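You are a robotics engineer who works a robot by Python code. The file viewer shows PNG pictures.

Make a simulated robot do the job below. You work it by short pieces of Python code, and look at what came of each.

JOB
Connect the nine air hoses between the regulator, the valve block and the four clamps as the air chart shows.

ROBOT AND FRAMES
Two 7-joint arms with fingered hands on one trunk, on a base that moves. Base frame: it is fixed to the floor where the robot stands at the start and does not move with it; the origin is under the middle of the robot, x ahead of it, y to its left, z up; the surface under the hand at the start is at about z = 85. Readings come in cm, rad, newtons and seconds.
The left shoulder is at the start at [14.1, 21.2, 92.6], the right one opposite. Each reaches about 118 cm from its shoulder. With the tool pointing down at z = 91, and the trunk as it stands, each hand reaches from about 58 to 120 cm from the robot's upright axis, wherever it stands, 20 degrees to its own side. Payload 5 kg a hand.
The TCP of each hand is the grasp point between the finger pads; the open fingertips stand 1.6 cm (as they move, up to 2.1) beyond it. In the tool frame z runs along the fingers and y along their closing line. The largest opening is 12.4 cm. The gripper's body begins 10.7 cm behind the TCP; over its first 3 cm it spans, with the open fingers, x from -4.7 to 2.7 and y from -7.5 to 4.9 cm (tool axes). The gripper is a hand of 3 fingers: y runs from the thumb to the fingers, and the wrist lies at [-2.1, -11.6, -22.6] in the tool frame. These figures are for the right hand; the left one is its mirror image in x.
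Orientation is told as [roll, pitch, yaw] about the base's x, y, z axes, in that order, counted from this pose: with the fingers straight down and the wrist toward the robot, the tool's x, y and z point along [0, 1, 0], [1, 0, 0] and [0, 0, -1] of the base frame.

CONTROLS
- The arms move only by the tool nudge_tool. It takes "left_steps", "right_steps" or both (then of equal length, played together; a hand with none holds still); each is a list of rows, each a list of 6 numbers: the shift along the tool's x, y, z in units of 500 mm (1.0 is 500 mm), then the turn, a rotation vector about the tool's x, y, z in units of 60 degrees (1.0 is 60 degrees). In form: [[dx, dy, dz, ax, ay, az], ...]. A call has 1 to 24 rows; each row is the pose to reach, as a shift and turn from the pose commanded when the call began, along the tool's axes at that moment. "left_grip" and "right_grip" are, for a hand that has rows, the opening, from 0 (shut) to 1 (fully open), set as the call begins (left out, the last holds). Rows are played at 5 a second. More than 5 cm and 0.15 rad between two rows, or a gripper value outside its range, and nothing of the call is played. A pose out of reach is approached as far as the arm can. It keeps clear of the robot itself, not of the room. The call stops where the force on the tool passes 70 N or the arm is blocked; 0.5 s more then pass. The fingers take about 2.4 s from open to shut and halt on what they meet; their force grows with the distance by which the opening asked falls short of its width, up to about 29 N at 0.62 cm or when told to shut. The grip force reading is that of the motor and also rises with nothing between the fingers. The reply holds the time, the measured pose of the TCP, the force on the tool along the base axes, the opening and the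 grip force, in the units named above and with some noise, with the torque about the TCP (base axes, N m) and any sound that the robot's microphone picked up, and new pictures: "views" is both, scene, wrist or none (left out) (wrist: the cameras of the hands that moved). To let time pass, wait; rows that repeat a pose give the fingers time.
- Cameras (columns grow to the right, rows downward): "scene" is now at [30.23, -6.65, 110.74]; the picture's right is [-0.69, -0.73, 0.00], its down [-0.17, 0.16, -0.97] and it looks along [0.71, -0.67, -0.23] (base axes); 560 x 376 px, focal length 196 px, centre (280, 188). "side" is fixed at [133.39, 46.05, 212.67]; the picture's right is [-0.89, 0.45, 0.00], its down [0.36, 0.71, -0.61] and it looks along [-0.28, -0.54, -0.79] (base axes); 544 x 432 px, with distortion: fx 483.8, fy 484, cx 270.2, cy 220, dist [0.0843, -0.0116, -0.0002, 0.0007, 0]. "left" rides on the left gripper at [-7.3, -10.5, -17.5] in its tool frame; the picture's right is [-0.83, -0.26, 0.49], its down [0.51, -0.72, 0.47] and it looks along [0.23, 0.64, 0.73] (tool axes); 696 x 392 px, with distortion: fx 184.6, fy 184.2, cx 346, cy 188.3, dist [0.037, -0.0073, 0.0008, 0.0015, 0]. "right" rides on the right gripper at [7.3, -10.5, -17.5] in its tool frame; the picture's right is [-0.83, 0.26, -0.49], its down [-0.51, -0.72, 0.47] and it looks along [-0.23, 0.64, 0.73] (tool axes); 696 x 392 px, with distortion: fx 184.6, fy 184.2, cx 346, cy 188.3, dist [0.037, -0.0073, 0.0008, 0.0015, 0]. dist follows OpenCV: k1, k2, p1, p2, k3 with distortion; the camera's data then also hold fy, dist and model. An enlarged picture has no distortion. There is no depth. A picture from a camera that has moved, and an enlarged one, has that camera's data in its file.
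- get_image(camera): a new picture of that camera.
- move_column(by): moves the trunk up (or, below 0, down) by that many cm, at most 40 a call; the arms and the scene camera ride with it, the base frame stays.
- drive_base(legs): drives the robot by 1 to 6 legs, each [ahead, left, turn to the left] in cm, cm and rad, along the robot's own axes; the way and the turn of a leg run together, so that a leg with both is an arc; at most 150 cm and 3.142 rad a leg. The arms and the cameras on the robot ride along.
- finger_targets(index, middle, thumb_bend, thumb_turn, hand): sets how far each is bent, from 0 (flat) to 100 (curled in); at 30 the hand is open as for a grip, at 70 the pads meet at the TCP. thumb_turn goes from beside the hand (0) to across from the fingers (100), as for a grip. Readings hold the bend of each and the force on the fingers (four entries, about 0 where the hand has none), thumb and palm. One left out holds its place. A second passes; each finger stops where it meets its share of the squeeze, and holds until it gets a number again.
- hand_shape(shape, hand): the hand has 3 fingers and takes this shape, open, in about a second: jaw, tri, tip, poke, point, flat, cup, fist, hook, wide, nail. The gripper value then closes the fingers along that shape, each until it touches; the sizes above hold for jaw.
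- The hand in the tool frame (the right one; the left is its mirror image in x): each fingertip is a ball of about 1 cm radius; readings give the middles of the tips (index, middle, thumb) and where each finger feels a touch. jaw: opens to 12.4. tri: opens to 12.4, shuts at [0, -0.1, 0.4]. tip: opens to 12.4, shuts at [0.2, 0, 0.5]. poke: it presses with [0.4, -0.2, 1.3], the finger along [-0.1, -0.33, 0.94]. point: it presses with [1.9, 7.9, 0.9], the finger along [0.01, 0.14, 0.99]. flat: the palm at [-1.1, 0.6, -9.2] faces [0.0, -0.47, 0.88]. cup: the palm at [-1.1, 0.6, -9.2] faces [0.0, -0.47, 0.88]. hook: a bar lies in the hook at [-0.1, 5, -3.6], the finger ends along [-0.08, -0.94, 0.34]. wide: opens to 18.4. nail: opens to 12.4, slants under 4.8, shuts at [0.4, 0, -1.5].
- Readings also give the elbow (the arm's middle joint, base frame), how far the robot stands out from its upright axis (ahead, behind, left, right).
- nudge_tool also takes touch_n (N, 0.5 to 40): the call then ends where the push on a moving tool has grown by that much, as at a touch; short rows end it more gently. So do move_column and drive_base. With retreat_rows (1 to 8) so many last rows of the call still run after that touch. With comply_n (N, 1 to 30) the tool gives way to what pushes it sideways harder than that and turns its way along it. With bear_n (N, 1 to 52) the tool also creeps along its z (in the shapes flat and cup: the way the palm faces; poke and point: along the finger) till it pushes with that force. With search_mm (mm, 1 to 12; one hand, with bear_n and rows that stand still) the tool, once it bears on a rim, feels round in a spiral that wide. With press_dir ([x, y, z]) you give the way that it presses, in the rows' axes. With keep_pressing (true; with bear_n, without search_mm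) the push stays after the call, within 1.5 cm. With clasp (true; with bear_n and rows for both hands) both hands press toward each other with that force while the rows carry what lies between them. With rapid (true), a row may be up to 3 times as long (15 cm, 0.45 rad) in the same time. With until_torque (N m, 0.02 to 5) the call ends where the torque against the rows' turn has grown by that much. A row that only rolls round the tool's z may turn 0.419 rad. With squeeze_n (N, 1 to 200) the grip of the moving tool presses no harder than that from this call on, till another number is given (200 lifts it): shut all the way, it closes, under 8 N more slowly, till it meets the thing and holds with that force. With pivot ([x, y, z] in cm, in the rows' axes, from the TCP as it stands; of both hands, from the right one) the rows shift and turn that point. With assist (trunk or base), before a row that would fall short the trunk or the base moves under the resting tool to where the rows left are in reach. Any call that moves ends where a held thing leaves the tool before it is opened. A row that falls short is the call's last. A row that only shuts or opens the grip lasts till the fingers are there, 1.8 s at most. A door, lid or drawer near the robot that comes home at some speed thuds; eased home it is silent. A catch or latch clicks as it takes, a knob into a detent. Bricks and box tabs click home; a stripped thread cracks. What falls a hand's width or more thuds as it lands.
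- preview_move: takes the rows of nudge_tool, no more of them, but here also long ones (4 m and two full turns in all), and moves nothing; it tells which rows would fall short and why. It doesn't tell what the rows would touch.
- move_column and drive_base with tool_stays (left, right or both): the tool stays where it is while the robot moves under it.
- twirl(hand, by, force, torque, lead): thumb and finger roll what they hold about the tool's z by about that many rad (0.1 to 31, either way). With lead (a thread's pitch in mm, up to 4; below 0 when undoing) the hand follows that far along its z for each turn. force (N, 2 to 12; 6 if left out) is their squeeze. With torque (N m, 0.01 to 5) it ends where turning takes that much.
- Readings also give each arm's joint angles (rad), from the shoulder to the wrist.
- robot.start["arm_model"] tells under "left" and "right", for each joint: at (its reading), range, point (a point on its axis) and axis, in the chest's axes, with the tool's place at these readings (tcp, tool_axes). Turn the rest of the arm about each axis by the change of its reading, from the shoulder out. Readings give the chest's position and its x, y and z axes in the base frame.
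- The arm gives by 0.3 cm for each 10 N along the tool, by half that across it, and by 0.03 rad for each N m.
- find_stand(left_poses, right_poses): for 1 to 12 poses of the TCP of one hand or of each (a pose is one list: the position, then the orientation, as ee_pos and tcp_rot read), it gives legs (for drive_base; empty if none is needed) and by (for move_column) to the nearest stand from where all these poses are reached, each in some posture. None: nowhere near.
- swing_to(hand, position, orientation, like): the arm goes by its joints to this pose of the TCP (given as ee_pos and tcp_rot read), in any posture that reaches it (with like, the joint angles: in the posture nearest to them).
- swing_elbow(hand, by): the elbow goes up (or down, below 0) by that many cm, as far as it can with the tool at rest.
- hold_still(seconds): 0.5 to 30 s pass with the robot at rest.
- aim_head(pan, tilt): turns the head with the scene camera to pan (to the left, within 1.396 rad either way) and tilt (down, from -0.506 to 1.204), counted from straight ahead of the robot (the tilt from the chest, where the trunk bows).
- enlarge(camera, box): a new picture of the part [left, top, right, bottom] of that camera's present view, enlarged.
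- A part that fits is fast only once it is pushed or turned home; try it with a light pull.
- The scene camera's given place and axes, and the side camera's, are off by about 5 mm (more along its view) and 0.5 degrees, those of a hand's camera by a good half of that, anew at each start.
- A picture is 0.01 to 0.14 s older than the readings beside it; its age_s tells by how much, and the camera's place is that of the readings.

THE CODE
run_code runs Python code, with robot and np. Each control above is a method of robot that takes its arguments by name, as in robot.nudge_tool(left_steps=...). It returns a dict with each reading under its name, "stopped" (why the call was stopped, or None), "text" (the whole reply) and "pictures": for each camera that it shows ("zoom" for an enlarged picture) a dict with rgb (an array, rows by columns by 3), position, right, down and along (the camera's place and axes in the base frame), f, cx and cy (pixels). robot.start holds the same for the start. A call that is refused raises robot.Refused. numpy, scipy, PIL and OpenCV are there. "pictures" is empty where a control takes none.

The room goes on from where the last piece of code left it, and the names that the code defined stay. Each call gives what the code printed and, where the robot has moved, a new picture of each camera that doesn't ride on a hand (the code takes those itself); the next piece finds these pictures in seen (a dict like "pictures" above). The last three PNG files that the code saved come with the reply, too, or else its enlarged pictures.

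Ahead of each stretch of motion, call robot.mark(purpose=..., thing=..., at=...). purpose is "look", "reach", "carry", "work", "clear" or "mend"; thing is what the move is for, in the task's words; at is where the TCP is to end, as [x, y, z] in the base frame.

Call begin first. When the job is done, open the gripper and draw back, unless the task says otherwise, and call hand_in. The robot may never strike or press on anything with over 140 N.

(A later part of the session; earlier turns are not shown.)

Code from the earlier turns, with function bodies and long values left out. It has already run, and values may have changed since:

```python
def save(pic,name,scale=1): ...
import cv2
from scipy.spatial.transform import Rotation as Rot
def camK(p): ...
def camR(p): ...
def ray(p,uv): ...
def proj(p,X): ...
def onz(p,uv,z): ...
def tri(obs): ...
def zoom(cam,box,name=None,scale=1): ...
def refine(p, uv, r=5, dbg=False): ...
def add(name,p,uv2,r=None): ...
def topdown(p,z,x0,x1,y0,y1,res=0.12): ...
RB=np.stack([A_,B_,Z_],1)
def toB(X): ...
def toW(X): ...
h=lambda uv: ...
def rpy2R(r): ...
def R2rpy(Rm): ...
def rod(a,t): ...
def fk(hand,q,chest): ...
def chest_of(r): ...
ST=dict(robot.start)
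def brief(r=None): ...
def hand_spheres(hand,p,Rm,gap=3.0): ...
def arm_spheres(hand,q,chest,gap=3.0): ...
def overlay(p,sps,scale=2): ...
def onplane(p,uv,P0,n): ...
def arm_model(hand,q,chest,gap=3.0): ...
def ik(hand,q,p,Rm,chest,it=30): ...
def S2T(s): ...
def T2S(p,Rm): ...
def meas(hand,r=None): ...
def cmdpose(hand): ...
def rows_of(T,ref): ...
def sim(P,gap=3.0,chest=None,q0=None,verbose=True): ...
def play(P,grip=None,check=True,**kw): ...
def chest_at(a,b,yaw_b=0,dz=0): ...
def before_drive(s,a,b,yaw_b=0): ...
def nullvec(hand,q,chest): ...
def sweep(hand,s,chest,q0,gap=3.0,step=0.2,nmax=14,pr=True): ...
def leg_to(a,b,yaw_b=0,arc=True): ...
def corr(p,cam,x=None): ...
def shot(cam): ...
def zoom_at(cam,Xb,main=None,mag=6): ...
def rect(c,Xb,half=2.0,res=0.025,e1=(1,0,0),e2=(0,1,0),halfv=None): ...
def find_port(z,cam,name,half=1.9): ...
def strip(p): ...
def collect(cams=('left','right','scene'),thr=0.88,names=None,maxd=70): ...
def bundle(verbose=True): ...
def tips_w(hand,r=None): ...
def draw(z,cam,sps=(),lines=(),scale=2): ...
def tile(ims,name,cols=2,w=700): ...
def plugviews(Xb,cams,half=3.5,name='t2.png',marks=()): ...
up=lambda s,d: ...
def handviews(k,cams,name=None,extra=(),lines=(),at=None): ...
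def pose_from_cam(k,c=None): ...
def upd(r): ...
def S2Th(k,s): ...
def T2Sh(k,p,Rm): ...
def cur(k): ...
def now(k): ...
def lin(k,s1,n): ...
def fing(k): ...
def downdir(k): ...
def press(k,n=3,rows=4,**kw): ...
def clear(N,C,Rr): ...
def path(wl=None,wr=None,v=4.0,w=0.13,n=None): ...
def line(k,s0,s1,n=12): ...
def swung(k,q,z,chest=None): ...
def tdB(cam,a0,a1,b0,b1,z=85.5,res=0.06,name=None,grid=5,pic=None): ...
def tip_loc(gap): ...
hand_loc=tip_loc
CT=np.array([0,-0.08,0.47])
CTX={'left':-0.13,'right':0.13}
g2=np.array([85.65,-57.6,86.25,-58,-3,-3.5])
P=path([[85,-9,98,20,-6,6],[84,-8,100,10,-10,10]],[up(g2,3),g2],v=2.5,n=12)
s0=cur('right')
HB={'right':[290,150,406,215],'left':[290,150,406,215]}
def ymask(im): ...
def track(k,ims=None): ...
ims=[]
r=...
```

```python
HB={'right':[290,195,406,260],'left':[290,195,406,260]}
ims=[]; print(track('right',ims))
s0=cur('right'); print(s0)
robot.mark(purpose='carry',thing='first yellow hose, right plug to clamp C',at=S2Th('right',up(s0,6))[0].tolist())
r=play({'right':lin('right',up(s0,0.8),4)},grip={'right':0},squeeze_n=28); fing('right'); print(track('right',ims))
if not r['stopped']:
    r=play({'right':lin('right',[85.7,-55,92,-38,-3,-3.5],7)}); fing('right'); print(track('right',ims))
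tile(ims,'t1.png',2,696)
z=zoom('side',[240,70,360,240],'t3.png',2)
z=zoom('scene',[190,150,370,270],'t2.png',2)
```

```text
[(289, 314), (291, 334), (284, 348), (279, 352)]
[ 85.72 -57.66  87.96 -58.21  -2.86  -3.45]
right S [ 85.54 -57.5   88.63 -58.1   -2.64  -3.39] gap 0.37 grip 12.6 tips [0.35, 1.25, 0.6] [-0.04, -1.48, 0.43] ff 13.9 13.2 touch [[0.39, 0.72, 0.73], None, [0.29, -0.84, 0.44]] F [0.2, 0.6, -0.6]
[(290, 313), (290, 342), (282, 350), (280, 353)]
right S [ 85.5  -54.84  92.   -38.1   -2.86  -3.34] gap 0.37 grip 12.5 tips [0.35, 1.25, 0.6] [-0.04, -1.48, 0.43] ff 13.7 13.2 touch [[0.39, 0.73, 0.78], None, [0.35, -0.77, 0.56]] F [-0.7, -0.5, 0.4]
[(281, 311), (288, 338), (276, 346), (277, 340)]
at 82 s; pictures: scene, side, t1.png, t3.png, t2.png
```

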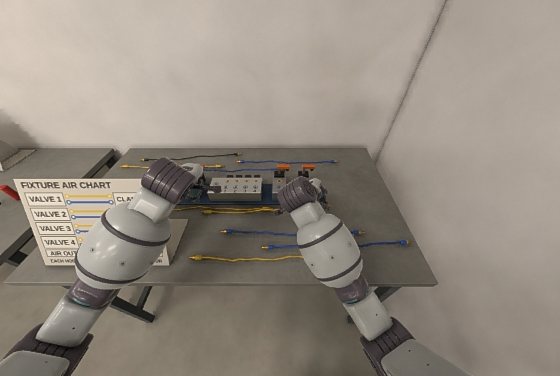

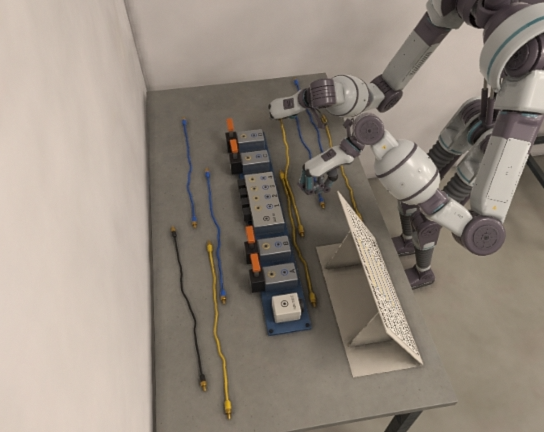

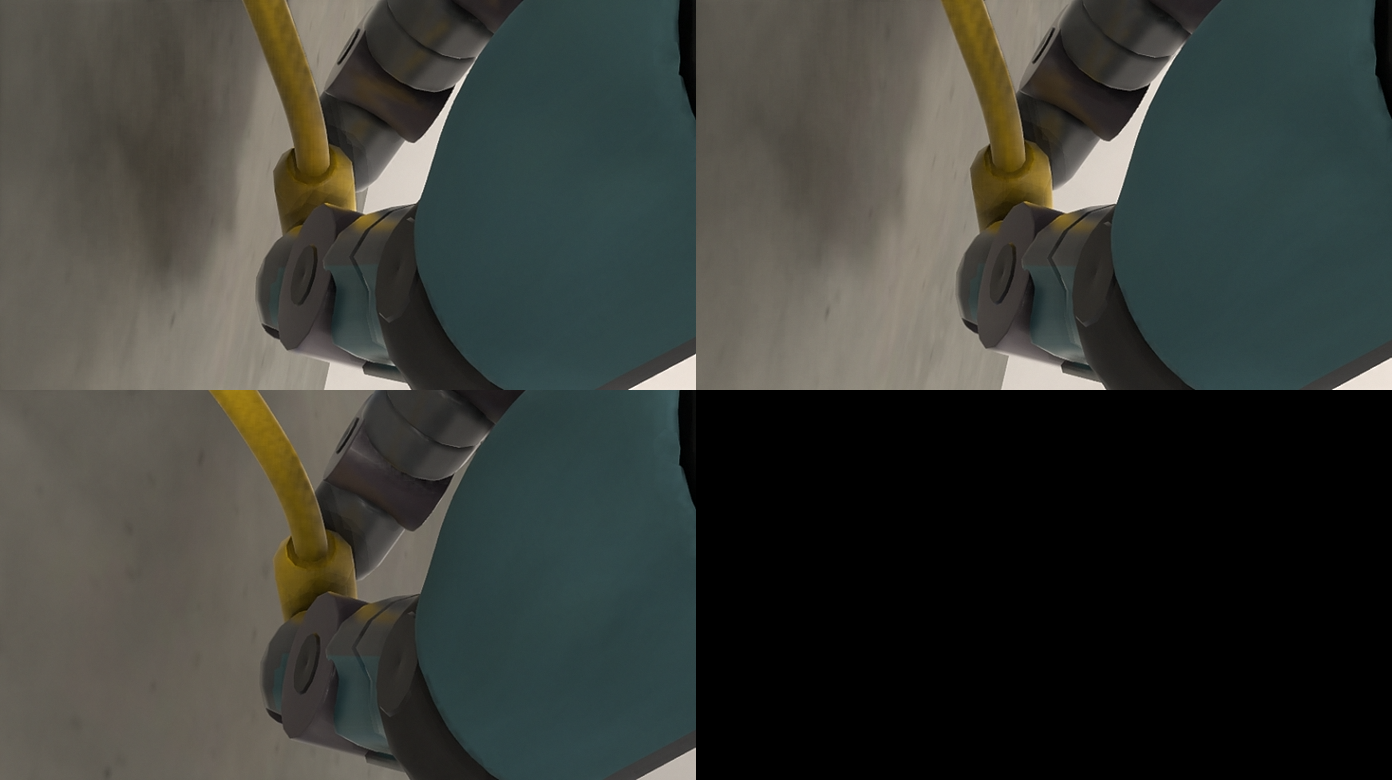

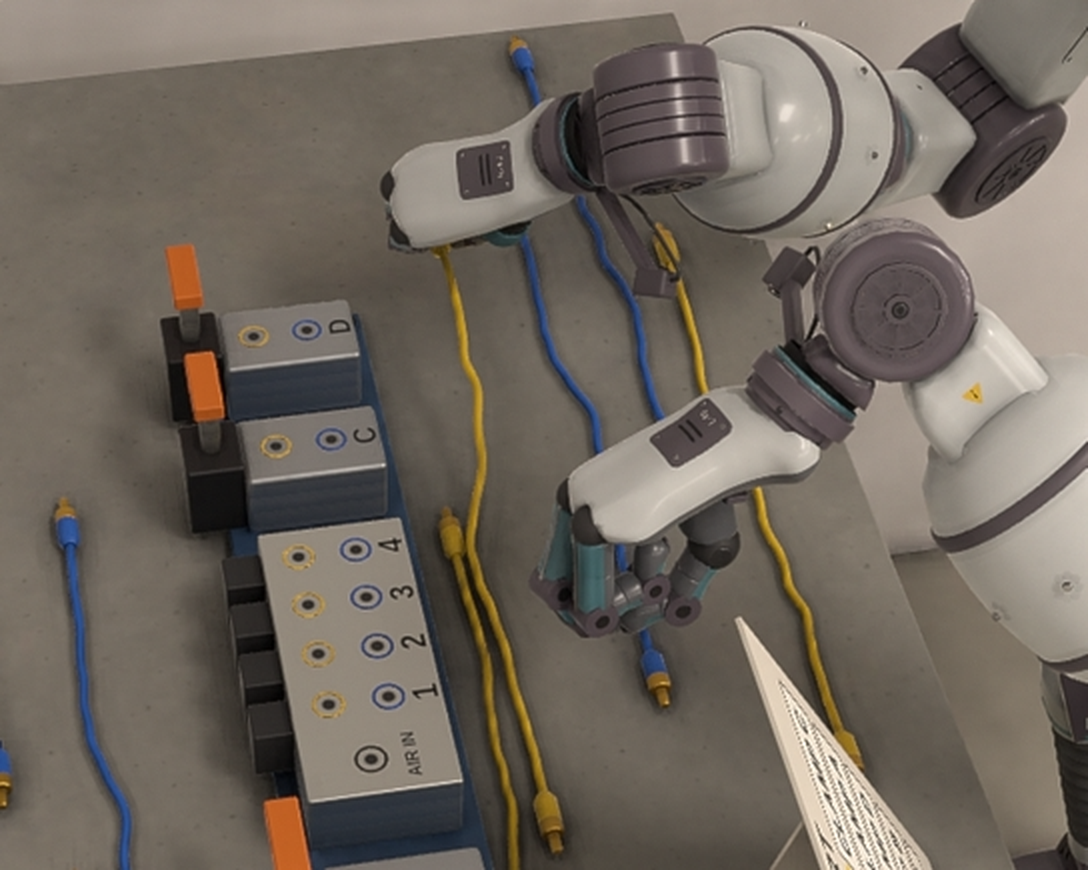

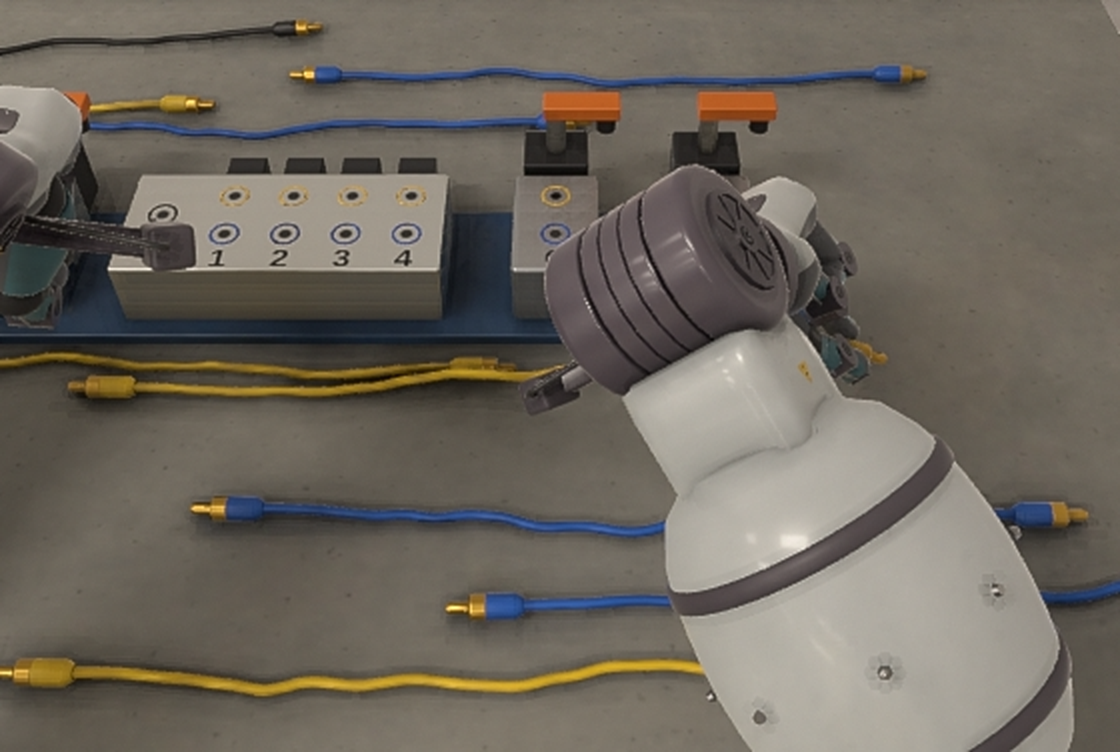

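```python
ims=[]; track('right',ims)
P=path(None,[[85,-55,97,-5,-2,-8],[86,-54,100,32,0,-20]],v=3,w=0.11); Q=sim(P,gap=0.9)
r=play(P); fing('right'); print(track('right',ims)); brief()
tile(ims+handviews('right',('side','scene')),'t1.png',2,696)
z=zoom('side',[240,70,360,240],'t3.png',2)
z=zoom('scene',[190,150,370,270],'t2.png',2)
```

```text
sim right N 13 | near 4.8 PIP blkD 0 | chart 35.1 cam 0 | ikerr 0.00 lim 0.23 q [ 0.5  -0.17  0.24  2.21  0.17 -1.66  0.34] elbow [ 39.76 -50.67  88.9 ]
 arms apart 13.1 cam wr2 0
right S [ 85.94 -54.02  99.91  32.14  -0.11 -20.18] gap 0.39 grip 12.6 tips [0.35, 1.25, 0.6] [-0.04, -1.48, 0.43] ff 13.6 13.7 touch [[0.45, 0.7, 0.76], None, [0.33, -0.81, 0.49]] F [-0.9, 0.0, -0.2]
[(253, 294), (278, 340), (267, 342), (269, 346)]
t 84.8 stopped None base [10.06, -41.55, -0.297] chest [11.62, -42.19, 134.65] bow 15.3
  left tcpB [ 84.09  -8.05 100.59] F [-0.2, 0.3, 0.2] gap 0.01 grip 9.7 elbowB [40.29 11.7  97.8 ] q [ 0.57  0.64 -0.33  2.26  0.13 -1.69  0.62]
  right tcpB [ 85.89 -54.38 100.24] F [-0.9, 0.0, -0.2] gap 0.39 grip 12.6 elbowB [ 37.68 -68.11  88.84] q [ 0.45  0.22  0.    2.21  0.36 -1.54  0.75]
at 85 s; pictures: scene, side, t1.png, t3.png, t2.png
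```

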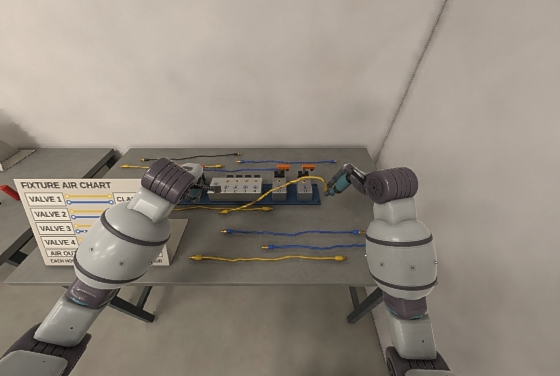

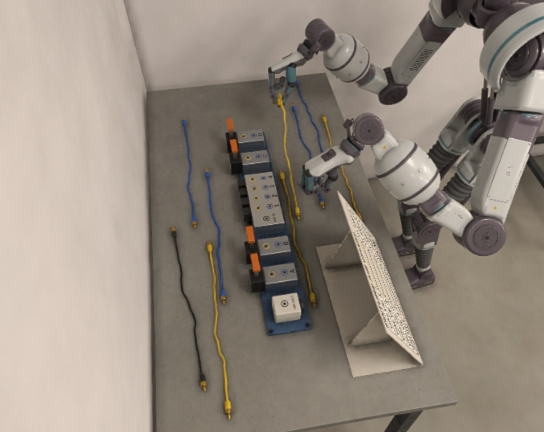

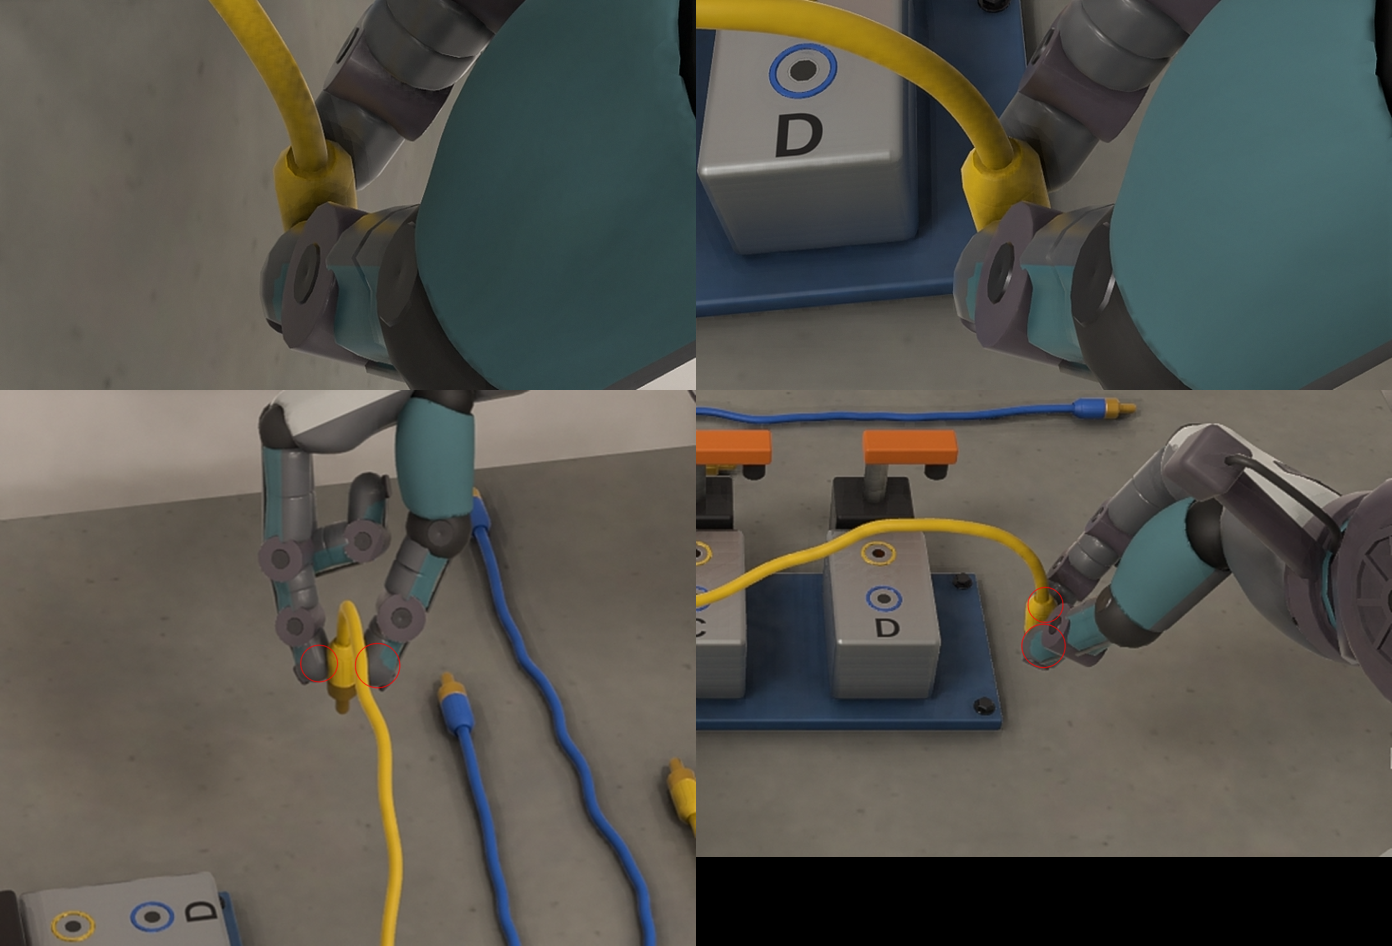

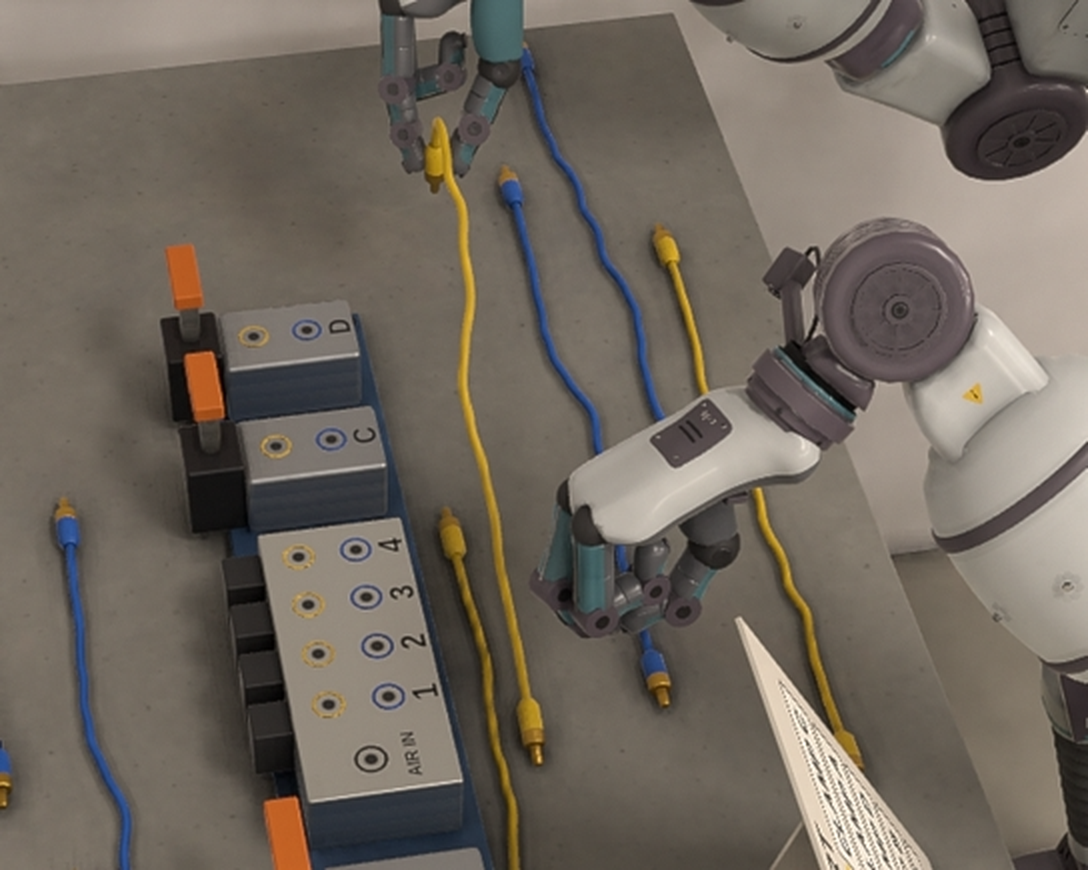

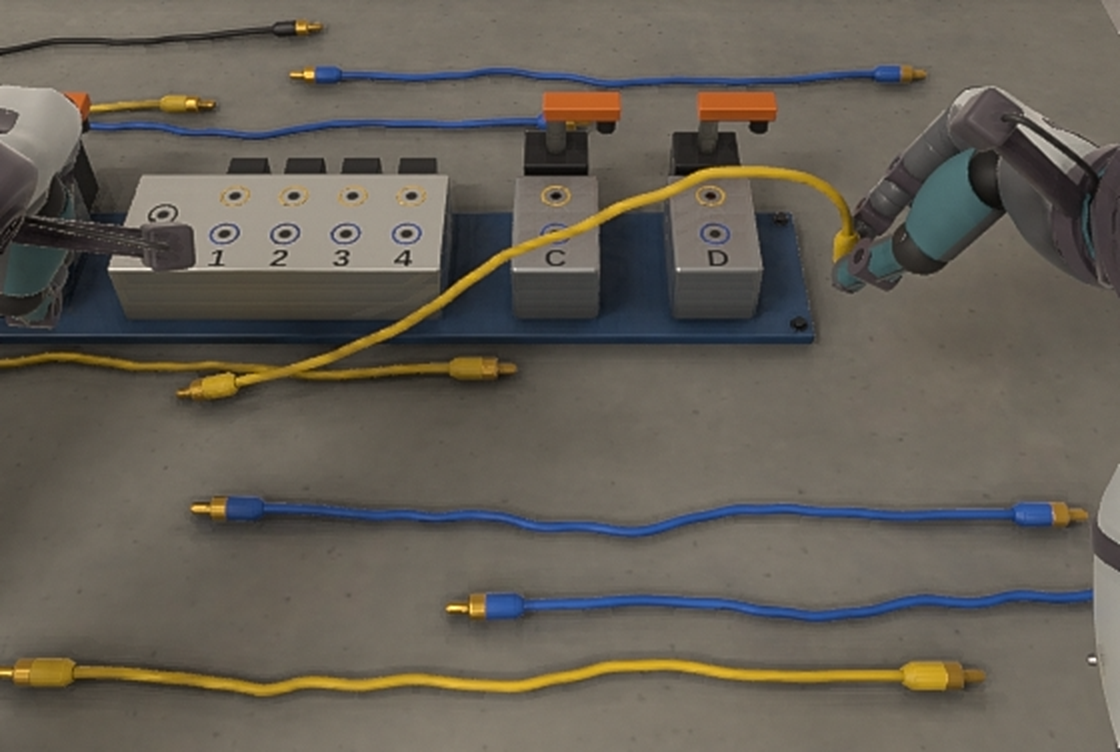

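```python
from scipy.optimize import minimize
from scipy.ndimage import map_coordinates, gaussian_filter
PROF=[(0.0,0.24),(0.12,0.33),(1.3,0.33),(1.3,0.70),(1.38,0.76),(2.2,0.76),(4.05,0.76),(4.65,0.42)]
def fastproj(c,X):
    Xc=(X-c['position'])@c['_R'].T; return Xc[...,:2]/Xc[...,2:]*c['f']+np.array([c['cx'],c['cy']])
def feats(rgb,col):
    im=np.asarray(rgb).astype(np.float32); R_,G_,B_c=im[...,0],im[...,1],im[...,2]; s=R_+G_+B_c+25
    Y=np.clip(((R_+G_)/2-B_c)/s/0.17-0.35,0,1)*np.clip((G_/(R_+1)-0.45)/0.1,0,1)
    if col=='y': C=Y
    elif col=='b': C=np.clip((B_c-R_)/s/0.2-0.3,0,1)*np.clip((B_c/(G_+1)-1.35)/0.2,0.3,1)
    else: C=np.clip((75-im.mean(2))/25,0,1)*(1-Y)
    return Y,C
def outline(c,T,d):
    # samples on the silhouette: points, outward normals (3D), class (0 brass,1 colour), weight
    v=T+2.3*d-c['position']; v/=np.linalg.norm(v); n=np.cross(d,v); n/=np.linalg.norm(n); m=np.cross(n,d)  # m: away from camera
    Pn=[];Nn=[];cl_=[];W=[]
    for ss,r,k in ((np.linspace(0.15,1.25,6),0.33,0),(np.linspace(1.42,2.1,4),0.76,0),(np.linspace(2.3,4.0,9),0.76,1),(np.linspace(4.15,4.55,3),None,1)):
        rr=np.full(len(ss),r) if r else 0.76-(ss-4.05)*0.567
        for sg in(1,-1):
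            Pn.append(T+ss[:,None]*d+sg*rr[:,None]*n); Nn.append(np.tile(sg*n,(len(ss),1))); cl_+=[k]*len(ss)
    side=-np.sign(v@d) if abs(v@d)>1e-3 else 1
    ax=d-(d@v)*v; ax/=np.linalg.norm(ax); mm=m*(1 if m@ax<0 else -1)   # rim half that lies toward the pin in the picture
    for s,r,ph in ((0.03,0.27,np.radians([-50,-25,0,25,50])),(1.32,0.73,np.radians([-70,-55,-40,40,55,70]))):
        Pn.append(T+s*d+r*(np.cos(ph)[:,None]*mm+np.sin(ph)[:,None]*n))
        nn=-ax*np.cos(ph)[:,None]+n*(np.sin(ph)*abs(v@d))[:,None]; Nn.append(nn/np.linalg.norm(nn,axis=1)[:,None]); cl_+=[0]*len(ph)
    return np.concatenate(Pn),np.concatenate(Nn),np.array(cl_)
def fit_plug(views,col,T0,d0,sp=1.0,sa=0.3,onz_=None,starts=12,seed=0):
    # views: [(cam,zoom)], T0 pin tip (board), d0 direction tip->rear (board)
    V=[]
    for cam,z in views:
        c=corr(z,cam); c['_R']=camR(c); pxcm=c['f']/((toW(T0)-c['position'])@c['along']); F=feats(z['rgb'],col)
        V.append((c,{s:[gaussian_filter(f,max(0.6,s*pxcm)) for f in F] for s in(0.25,0.1,0.03)}))
    d0=np.array(d0,float)/np.linalg.norm(d0); e1=np.cross(d0,[0,0,1.]) if abs(d0[2])<0.9 else np.cross(d0,[1.,0,0]); e1/=np.linalg.norm(e1); e2=np.cross(d0,e1)
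    C0=np.array(T0,float)+2.3*d0
    def pose(x):
        d=d0+x[3]/3*e1+(0 if onz_ else x[4]/3)*e2; d/=np.linalg.norm(d); C=C0+x[:3]
        if onz_: C[2]=onz_
        return C-2.3*d,d
    def per(x,s):
        T,d=pose(x); out=[]
        for c,F in V:
            Pn,Nn,k=outline(c,toW(T),toW(d)); w=max(s,0.06)
            a=fastproj(c,Pn-w*Nn)-0.5; b=fastproj(c,Pn+w*Nn)-0.5; sc=0
            for j in(0,1):
                q=k==j; sc+=(map_coordinates(F[s][j],a[q].T[::-1],order=1)-map_coordinates(F[s][j],b[q].T[::-1],order=1)).sum()
            out.append(sc/len(k))
        return out
    cost=lambda x,s:-sum(per(x,s))+0.01*(x[:3]@x[:3])/sp**2+0.01*(x[3:]@x[3:])/(3*sa)**2
    rs=np.random.RandomState(seed); X0=[np.zeros(5)]+[np.r_[rs.randn(3)*sp,rs.randn(2)*3*sa] for _ in range(starts*25)]
    X0=sorted(X0,key=lambda x:cost(x,0.25))[:max(2,starts//3)]+[np.zeros(5)]; best=None
    for x in X0:
        for s in(0.25,0.1,0.03):
            x=minimize(cost,x,args=(s,),method='Nelder-Mead',options=dict(initial_simplex=np.r_[[x],x+np.eye(5)*s*1.5],xatol=0.01,fatol=1e-3,maxfev=300)).x
        f=cost(x,0.03)
        if best is None or f<best[0]: best=(f,x)
    T,d=pose(best[1]); return T,d,np.round(per(best[1],0.03),2)
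def plug_lines(T,d):
    e1=np.cross(d,[0.3,0.5,0.8]); e1/=np.linalg.norm(e1); e2=np.cross(d,e1); ph=np.linspace(0,2*np.pi,25)
    return [toW(T+s*d+r*(np.cos(ph)[:,None]*e1+np.sin(ph)[:,None]*e2)) for s,r in((0,0.26),(1.3,0.74),(2.2,0.76),(4.05,0.76),(4.65,0.42))]
def crop_views(views,T,d,half=4.0,px=360,extra=()):
    ims=[]
    for cam,z in views:
        c=corr(z,cam); X=toW(T+2.0*d); uv=proj(c,X)[0]; pxcm=c['f']/((X-c['position'])@c['along']); sc=px/(2*half*pxcm)
        M=np.array([[sc,0,px/2-sc*uv[0]+0.5*sc-0.5],[0,sc,px/2-sc*uv[1]+0.5*sc-0.5]])
        im=np.ascontiguousarray(cv2.warpAffine(np.asarray(z['rgb']).astype(np.uint8),M,(px,px),flags=cv2.INTER_CUBIC))
        for Lx in plug_lines(T,d)+list(extra):
            q=(proj(c,Lx)-uv)*sc+px/2-0.5; cv2.polylines(im,[(q*8).astype(np.int32)],False,(255,0,255),1,cv2.LINE_AA,3)
        cv2.putText(im,cam,(4,16),0,0.55,(255,255,255),1); ims.append(im)
    return ims
def getviews(Xb,cams=('side','scene','left','right')):
    out=[]
    for cam in cams:
        main=shot(cam); d=np.linalg.norm(toW(Xb)-main['position'])
        z=zoom_at(cam,Xb,main,mag=6 if d>30 else 4)
        if z is not None: out.append((cam,z))
    return out
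def describe(T,d): return 'tip %s dir %s elev %.1f az %.1f'%(T,d,np.degrees(np.arcsin(d[2])),np.degrees(np.arctan2(d[1],d[0])))
import time
t0=time.time()
vR=getviews([85.9,-54,99]); TR,dR,sc=fit_plug(vR,'y',[85.9,-54,96.7],[0,0,1],sp=0.4,sa=0.12); print(describe(TR,dR),sc,[c for c,_ in vR])
vL=getviews([87,-13,86]); TL,dL,sc=fit_plug(vL,'y',[87,-11,85.4],[0,-0.95,0.3]); print(describe(TL,dL),sc,[c for c,_ in vL],time.time()-t0)
tile(crop_views(vR,TR,dR)+crop_views(vL,TL,dL),'t1.png',4,360)
```

```text
tip [ 86.78 -53.43  98.67] dir [-0.29 -0.15  0.95] elev 71.3 az -152.9 [0.21 0.18 0.42] ['side', 'scene', 'right']
tip [ 87.36 -11.09  85.35] dir [-0.02 -0.97  0.25] elev 14.7 az -91.4 [0.49 0.23 0.42 0.34] ['side', 'scene', 'left', 'right'] 29.374868869781494
at 85 s; pictures: t1.png
```

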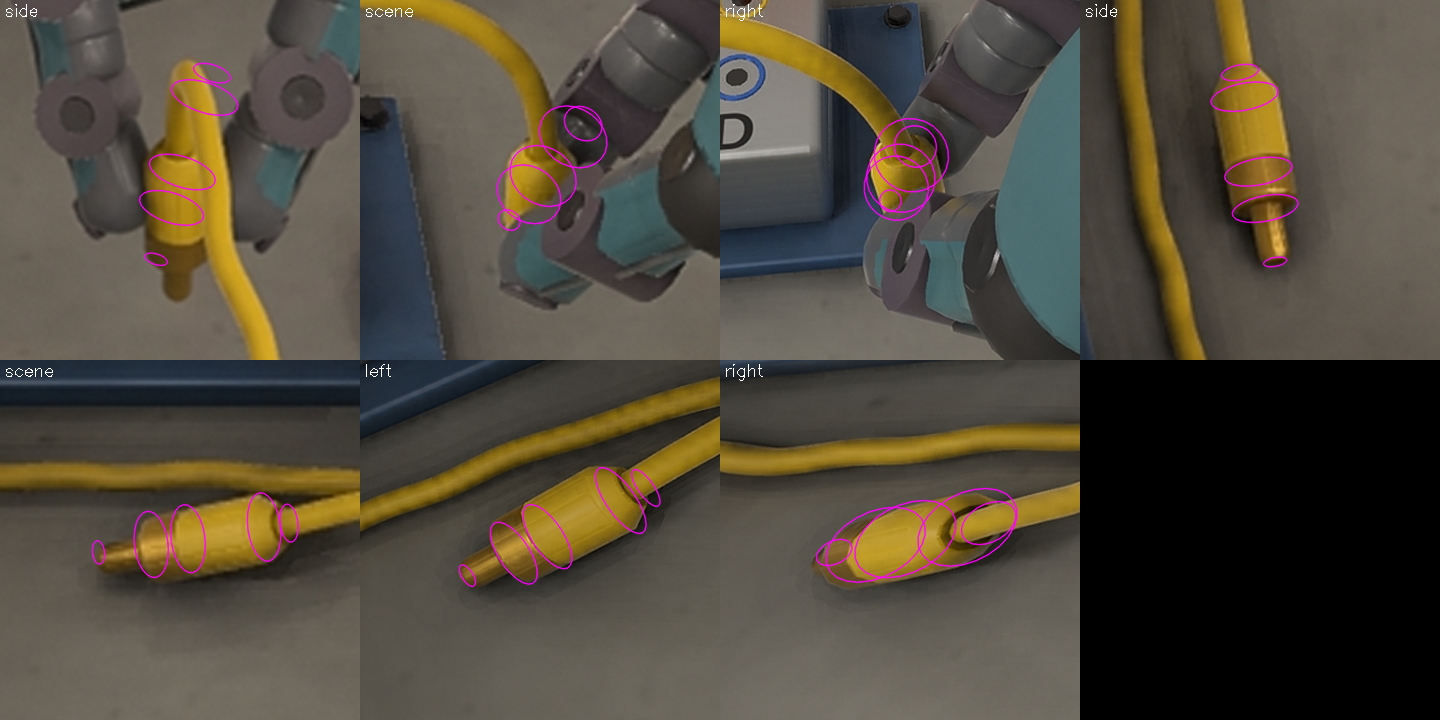

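```python
LINKS=[('tip','DIP'),('DIP','imid'),('imid','PIP'),('PIP','prox'),('prox','MCP'),('ttip','tIP'),('tIP','tprox'),('tprox','tMCP'),('tMCP','thenar'),('mPIP','mDIP'),('mDIP','mtip'),('mPIP','mMCP')]
def occluders():
    Cs=[];Rs=[]
    for k in('left','right'):
        N,C,Rr=arm_model(k,ST[k+'_joint angles'],chest_of(ST),max(0.9,ST[k+'_finger_gap']))
        p,Rm=meas(k); sx=1 if k=='right' else -1
        for i,(nm,c,r) in enumerate(hand_loc(max(0.9,ST[k+'_finger_gap']))): C[i]=toB(p+Rm@np.array([sx*c[0],c[1],c[2]]))
        keep=[i for i,n in enumerate(N) if n not in('cam','stalk')]
        Cs+=list(C[keep]); Rs+=list(Rr[keep]*np.where(Rr[keep]>2,0.85,1))
        for a,b in LINKS:
            i,j=N.index(a),N.index(b)
            for u in(0.25,0.5,0.75): Cs.append(C[i]*(1-u)+C[j]*u); Rs.append(Rr[i]*(1-u)+Rr[j]*u)
    return toW(np.array(Cs)),np.array(Rs)
def visible(o,Pn,occ):
    C,Rr=occ; v=Pn-o; Ln=np.linalg.norm(v,axis=1); u=v/Ln[:,None]; rel=C-o
    t=np.clip(u@rel.T,0,Ln[:,None]); d2=(rel**2).sum(1)[None]-2*t*(u@rel.T)+t*t
    ins=(rel**2).sum(1)<(Rr+0.5)**2
    return ((d2>(Rr**2)[None])|ins[None]).all(1)
S_SIDE=np.r_[np.linspace(0.15,1.2,7),np.linspace(1.38,2.05,4),np.linspace(2.25,3.8,9),np.linspace(3.95,4.4,3)]
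R_SIDE=np.r_[np.full(7,0.33),np.full(13,0.76),0.76-(np.linspace(3.95,4.4,3)-3.85)*0.52]; K_SIDE=np.r_[np.zeros(11),np.ones(12)].astype(int)
PH=np.radians([-50,-25,0,25,50,-70,-55,-40,40,55,70]); S_CAP=np.r_[np.full(5,0.03),np.full(6,1.27)]; R_CAP=np.r_[np.full(5,0.27),np.full(6,0.73)]
PH2=np.radians([-45,-20,0,20,45])
KALL=np.r_[K_SIDE,K_SIDE,np.zeros(11,int)]
def cr(a,b): return np.array([a[1]*b[2]-a[2]*b[1],a[2]*b[0]-a[0]*b[2],a[0]*b[1]-a[1]*b[0]])
def outline(c,T,d):
    v=T+2.3*d-c['position']; v/=np.sqrt(v@v); n=cr(d,v); n/=np.sqrt(n@n); m=cr(n,d); vd=v@d
    ax=d-vd*v; ax/=np.sqrt(ax@ax); mm=m*(1 if m@ax<0 else -1)
    base=T+S_SIDE[:,None]*d; off=R_SIDE[:,None]*n
    cap=T+S_CAP[:,None]*d+R_CAP[:,None]*(np.cos(PH)[:,None]*mm+np.sin(PH)[:,None]*n)
    nn=-ax*np.cos(PH)[:,None]+n*(np.sin(PH)*abs(vd))[:,None]; nn/=np.sqrt((nn**2).sum(1))[:,None]
    nt=np.broadcast_to(n,(len(S_SIDE),3))
    vis=np.ones(len(KALL)); 
    if vd<0:   # seen from behind: the pin's root hides behind the body
        hid=(1.25-np.r_[S_SIDE[:7]])*np.sqrt(1-vd*vd)<0.66*abs(vd); vis[:7][hid]=0; vis[23:30][hid]=0
        if 1.25*np.sqrt(1-vd*vd)<0.5*abs(vd): vis[46:51]=0
    return np.concatenate([base+off,base-off,cap]),np.concatenate([nt,-nt,nn]),vis
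def fit_plug(views,col,T0,d0,sp=1.0,sa=0.3,onz_=None,ns=150,pw=0.01,seed=0):
    V=[]; occ=occluders(); d0=np.array(d0,float)/np.linalg.norm(d0); T0=np.array(T0,float)
    scales=(0.25,0.1,0.035) if sp>0.35 else (0.14,0.07,0.035)
    for cam,z in views:
        c=corr(z,cam); c['_R']=camR(c); pxcm=c['f']/((toW(T0)-c['position'])@c['along']); F=feats(z['rgb'],col)
        V.append([c,{s:[cv2.GaussianBlur(f,(0,0),max(0.6,s*pxcm)) for f in F] for s in scales},None])
    e1=np.cross(d0,[0,0,1.]) if abs(d0[2])<0.9 else np.cross(d0,[1.,0,0]); e1/=np.linalg.norm(e1); e2=np.cross(d0,e1); C0=T0+3.0*d0
    def pose(x):
        d=d0+x[3]/3*e1+(0 if onz_ else x[4]/3)*e2; d/=np.sqrt(d@d); C=C0+x[:3]
        if onz_: C[2]=onz_
        return C-3.0*d,d
    def setvis(x):
        T,d=pose(x)
        for v in V:
            Pn,Nn,vis=outline(v[0],toW(T),toW(d)); v[2]=vis*visible(v[0]['position'],Pn+0.03*Nn,occ)
    def per(x,s):
        T,d=pose(x); Tw,dw=RB@T,RB@d; out=[]; w=max(s,0.06)
        for c,F,vis in V:
            Pn,Nn,_=outline(c,Tw,dw); uv=(fastproj(c,np.concatenate([Pn-w*Nn,Pn+w*Nn]))-0.5).T[::-1]; n=len(Pn)
            f0=map_coordinates(F[s][0],uv,order=1); f1=map_coordinates(F[s][1],uv,order=1)
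            out.append((np.where(KALL==0,f0[:n]-f0[n:],f1[:n]-f1[n:])*vis).sum()/n)
        return out
    cost=lambda x,s:-sum(per(x,s))+pw*((x[:3]@x[:3])/sp**2+(x[3:]@x[3:])/(3*sa)**2)
    setvis(np.zeros(5)); rs=np.random.RandomState(seed); X0=[np.r_[rs.randn(3)*sp,rs.randn(2)*3*sa] for _ in range(ns)]
    X0=sorted(X0,key=lambda x:cost(x,scales[0]))[:2]+[np.zeros(5)]; best=None
    for x in X0:
        for s in scales:
            setvis(x)
            x=minimize(cost,x,args=(s,),method='Nelder-Mead',options=dict(initial_simplex=np.r_[[x],x+np.eye(5)*s*1.5],xatol=0.01,fatol=1e-3,maxfev=220)).x
        f=cost(x,scales[-1])
        if best is None or f<best[0]: best=(f,x)
    setvis(best[1]); T,d=pose(best[1]); return T,d,' '.join('%s %.2f/%.2f'%(cam,s,v[2].mean()) for (cam,_),s,v in zip(views,per(best[1],scales[-1]),V))
def plug_lines(T,d):
    e1=np.cross(d,[0.3,0.5,0.8]); e1/=np.linalg.norm(e1); e2=np.cross(d,e1); ph=np.linspace(0,2*np.pi,25)
    return [toW(T+s*d+r*(np.cos(ph)[:,None]*e1+np.sin(ph)[:,None]*e2)) for s,r in((0,0.26),(1.25,0.74),(2.15,0.76),(3.85,0.76),(4.5,0.42))]
HELD={}
def held_world(k,pose=None):
    p,Rm=pose or meas(k); t,d=HELD[k]; return toB(p+Rm@t),toB(Rm@d)
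def set_held(k,T,d,pose=None):
    p,Rm=pose or meas(k); HELD[k]=(Rm.T@(toW(T)-p),Rm.T@toW(d))
def held_str(k):
    t,d=HELD[k]; sx=1 if k=='right' else -1; c=CT+np.array([CTX[k],0,0]); s=(c-t)@d; o=t+s*d-c
    return 'in hand: theta %.1f yawmis %.1f pinch at %.2f offset %s'%(np.degrees(np.arctan2(-d[2],sx*d[0])),np.degrees(np.arcsin(d[1])),s,o)
th=np.radians(55); dd=np.array([np.cos(th),0,-np.sin(th)]); HELD['right']=(CT+np.array([0.13,0,0])+0.22*np.array([np.sin(th),0,np.cos(th)])-3.1*dd,dd)
t0=time.time()
T0,d0=held_world('right',pose_from_cam('right')); print(describe(T0,d0))
TR,dR,sc=fit_plug(vR,'y',T0,d0,sp=0.2,sa=0.08,pw=0.015); print(describe(TR,dR),sc)
set_held('right',TR,dR,pose_from_cam('right')); print(held_str('right'))
TL,dL,sc=fit_plug(vL,'y',[87,-11,85.4],[0,-0.95,0.3]); print(describe(TL,dL),sc,time.time()-t0)
tile(crop_views(vR,TR,dR)+crop_views(vL,TL,dL),'t1.png',4,360)
```

```text
tip [ 86.08 -53.97  97.01] dir [0.02 0.05 1.  ] elev 87.1 az 72.2
tip [ 86.13 -54.04  97.17] dir [0.04 0.06 1.  ] elev 85.9 az 54.2 side 0.24/0.63 scene 0.13/0.42 right 0.16/0.54
in hand: theta 54.0 yawmis 1.2 pinch at 2.93 offset [0.17 0.14 0.13]
tip [ 87.38 -11.09  85.31] dir [-0.03 -0.97  0.24] elev 13.8 az -91.9 side 0.44/1.00 scene 0.27/0.93 left 0.28/0.93 right 0.42/0.75 3.844508171081543
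at 85 s; pictures: t1.png
```

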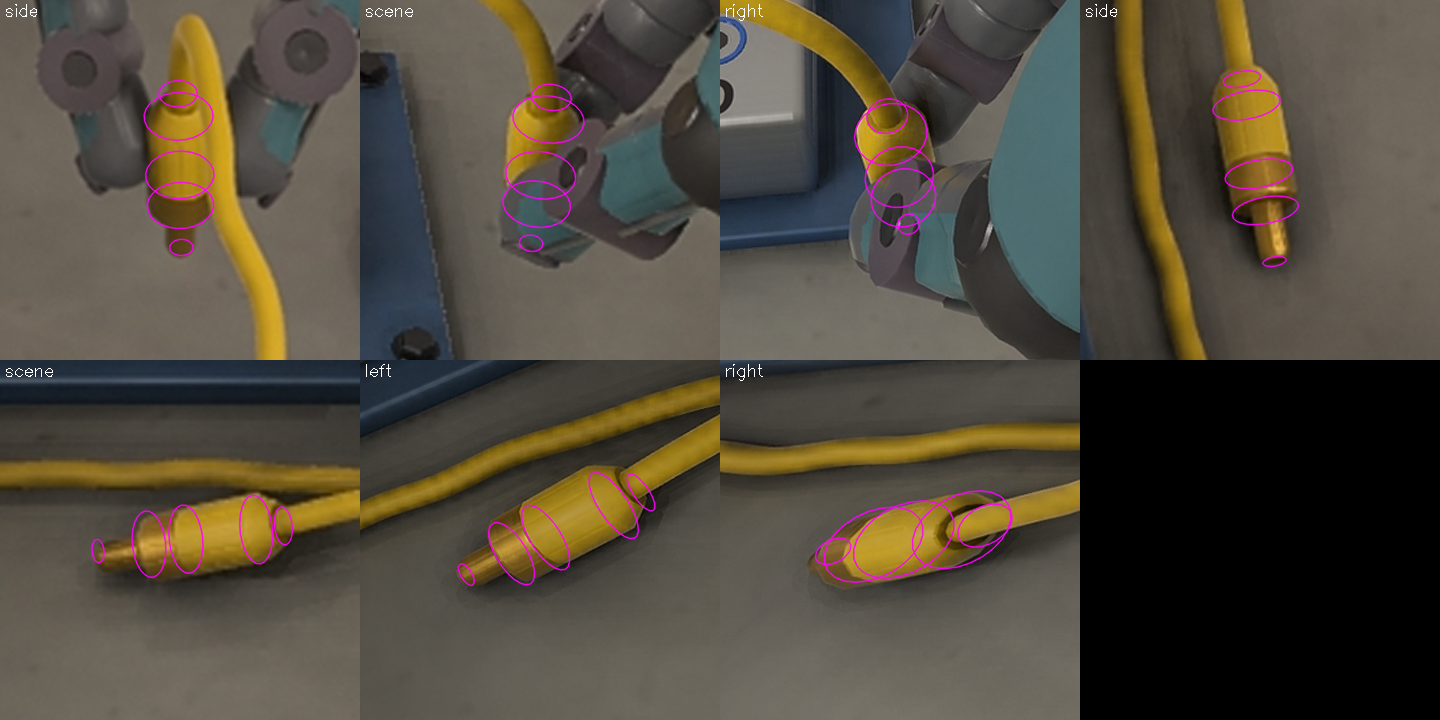

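```python
collect(('left','right','scene')); bundle()
robot.mark(purpose='reach',thing='first yellow hose, left plug',at=S2Th('left',np.array([86,-15,92,35,0,0.]))[0].tolist())
r=upd(robot.hand_shape(shape='tip',hand='left'))
P=path([[86,-15,93,35,0,0]],[[83.5,-50,110,36,0,-20]],n=10); Q=sim(P,gap=6)
r=play(P,grip={'left':0.23}); brief(); fing('right'); print(track('right'))
z=zoom('scene',[190,130,370,250],'t2.png',2)
```

```text
left Cy(0.28,-0.04) Cb(0.25,-0.04) 4y(0.29,0.03) 4b(0.25,0.03) 3y(0.28,0.07) 3b(0.25,0.07) 2y(0.28,0.10) 2b(0.24,0.10) 1y(0.27,0.14) 1b(0.23,0.14) IN(0.25,0.17)
right Dy(0.17,0.02) Db(0.14,0.01) Cb(0.13,0.09) By(0.06,0.51) Bb(0.01,0.48) 4y(0.13,0.19) 4b(0.09,0.17) 3y(0.12,0.23) 3b(0.08,0.21) 2y(0.10,0.26) 2b(0.05,0.25) 1y(0.08,0.30) 1b(0.04,0.29) IN(0.06,0.35)
scene Dy(-0.02,0.02) Db(-0.03,0.03) Cy(-0.02,0.02) 4y(-0.04,0.01) 4b(-0.05,0.01) 3y(-0.04,0.00) 3b(-0.05,0.01) 2y(-0.03,0.00) 2b(-0.05,0.01) 1y(-0.04,0.00) 1b(-0.05,0.01) IN(-0.03,-0.01)
board shift [-0.31  0.28  0.03] yaw -0.290 deg sd [0.05 0.04 0.05]
side [ 0.22  0.8  -0.5 ] [0.17 0.1  0.18] rms 0.028 max 0.127 n 42
scene [ 0.18  0.12 -1.17] [0.21 0.17 0.34] rms 0.021 max 0.115 n 49
left [-0.12  0.2  -0.33] [-0.12 -0.1  -0.  ] rms 0.007 max 0.015 n 38
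right [ 0.05 -0.06  0.43] [ 0.09 -0.03  0.06] rms 0.014 max 0.035 n 35
view shifts max [0.12 0.21 0.14]
 sim left N 10 | near 3.7 imid valve 9 | chart 6.6 palm2 0 | ikerr 0.00 lim 0.15 q [ 0.77  0.52 -0.74  2.04 -0.12 -1.85  0.41] elbow [48.25  5.98 98.02]
 sim right N 10 | near 8.8 fa33 table 5 | chart 47.9 ttip 9 | ikerr 0.00 lim 0.17 q [ 0.58  0.17 -0.02  2.34  0.38 -1.76  0.86] elbow [ 43.55 -66.11  90.4 ]
 arms apart 15.4 cam ttip 9
t 89.0 stopped None base [10.05, -41.55, -0.297] chest [11.51, -42.15, 134.65] bow 15.1
  left tcpB [ 86.07 -15.1   93.5 ] F [0.0, 0.3, 0.6] gap 2.75 grip 0.0 elbowB [47.73  5.72 97.81] q [ 0.76  0.51 -0.74  2.04 -0.13 -1.85  0.41]
  right tcpB [ 83.5  -50.51 110.12] F [0.0, -0.8, -0.8] gap 0.34 grip 12.7 elbowB [ 43.25 -68.79  90.88] q [ 0.58  0.23 -0.05  2.34  0.41 -1.74  0.92]
right S [ 83.56 -50.13 109.82  36.04   0.4  -20.07] gap 0.34 grip 12.7 tips [0.35, 1.25, 0.6] [-0.04, -1.48, 0.43] ff 13.1 13.3 touch [[0.44, 0.55, 0.69], None, [0.28, -0.82, 0.66]] F [0.0, -0.8, -0.8]
[(10, 293), (277, 339), (266, 346), (268, 345)]
at 89 s; pictures: scene, side, t2.png
```

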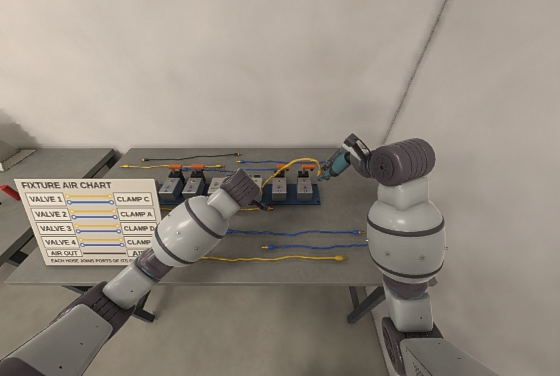

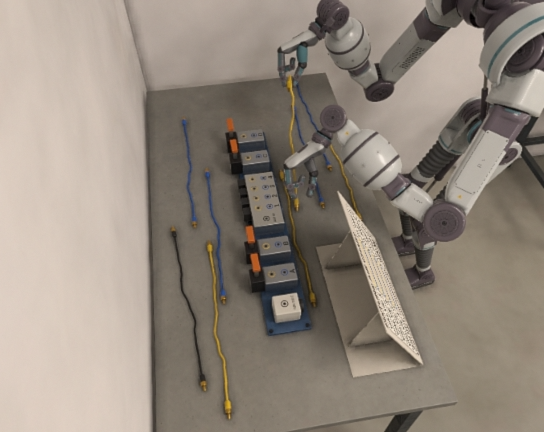

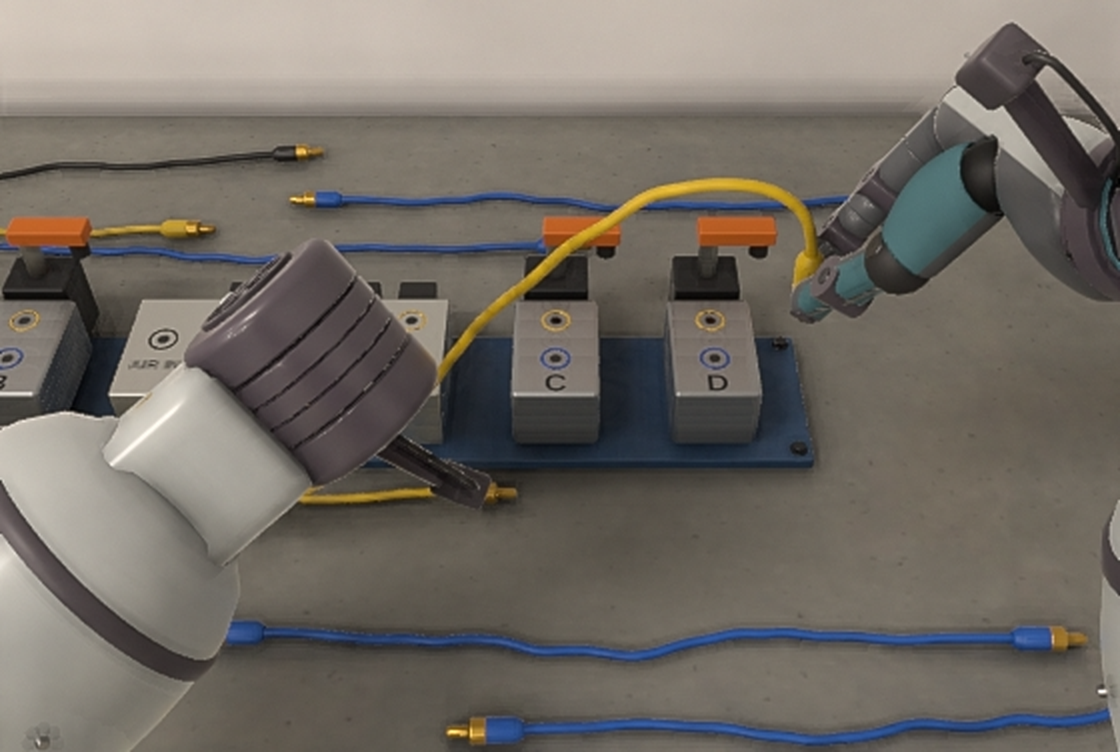

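```python
vL=getviews([86.5,-16,86.8]); TL,dL,sc=fit_plug(vL,'y',[87,-14.5,85.3],[-0.08,-0.82,0.57],sp=1.5,ns=500); print(describe(TL,dL),sc)
tile(crop_views(vL,TL,dL),'t1.png',4,360)
def grasp_state(k,T,d,theta,s=3.05,lead=0.0,roll_about=0):
    # closing line horizontal and across the plug, fingers on the far side
    d=np.array(d,float); sx=1 if k=='right' else -1
    y=np.cross(d,[0,0,1.])*sx; y/=np.linalg.norm(y)
    y=Rot.from_rotvec(d*np.radians(roll_about)).apply(y)
    th=np.radians(theta); dt=np.array([sx*np.cos(th),0,-np.sin(th)]); yt=np.array([0,1.,0])
    Rm=np.stack([d,y,np.cross(d,y)],1)@np.stack([dt,yt,np.cross(dt,yt)],1).T
    return np.r_[T+s*d,np.degrees(R2rpy(Rm))]
gL=grasp_state('left',TL,dL,68); print(gL)
```

```text
tip [ 87.2  -14.81  85.21] dir [-0.09 -0.82  0.57] elev 34.7 az -96.2 side 0.49/0.96 scene 0.00/0.02 left 0.40/0.75 right 0.02/0.67
[ 86.93 -17.31  86.94  33.31   0.    -6.22]
at 89 s; pictures: t1.png
```

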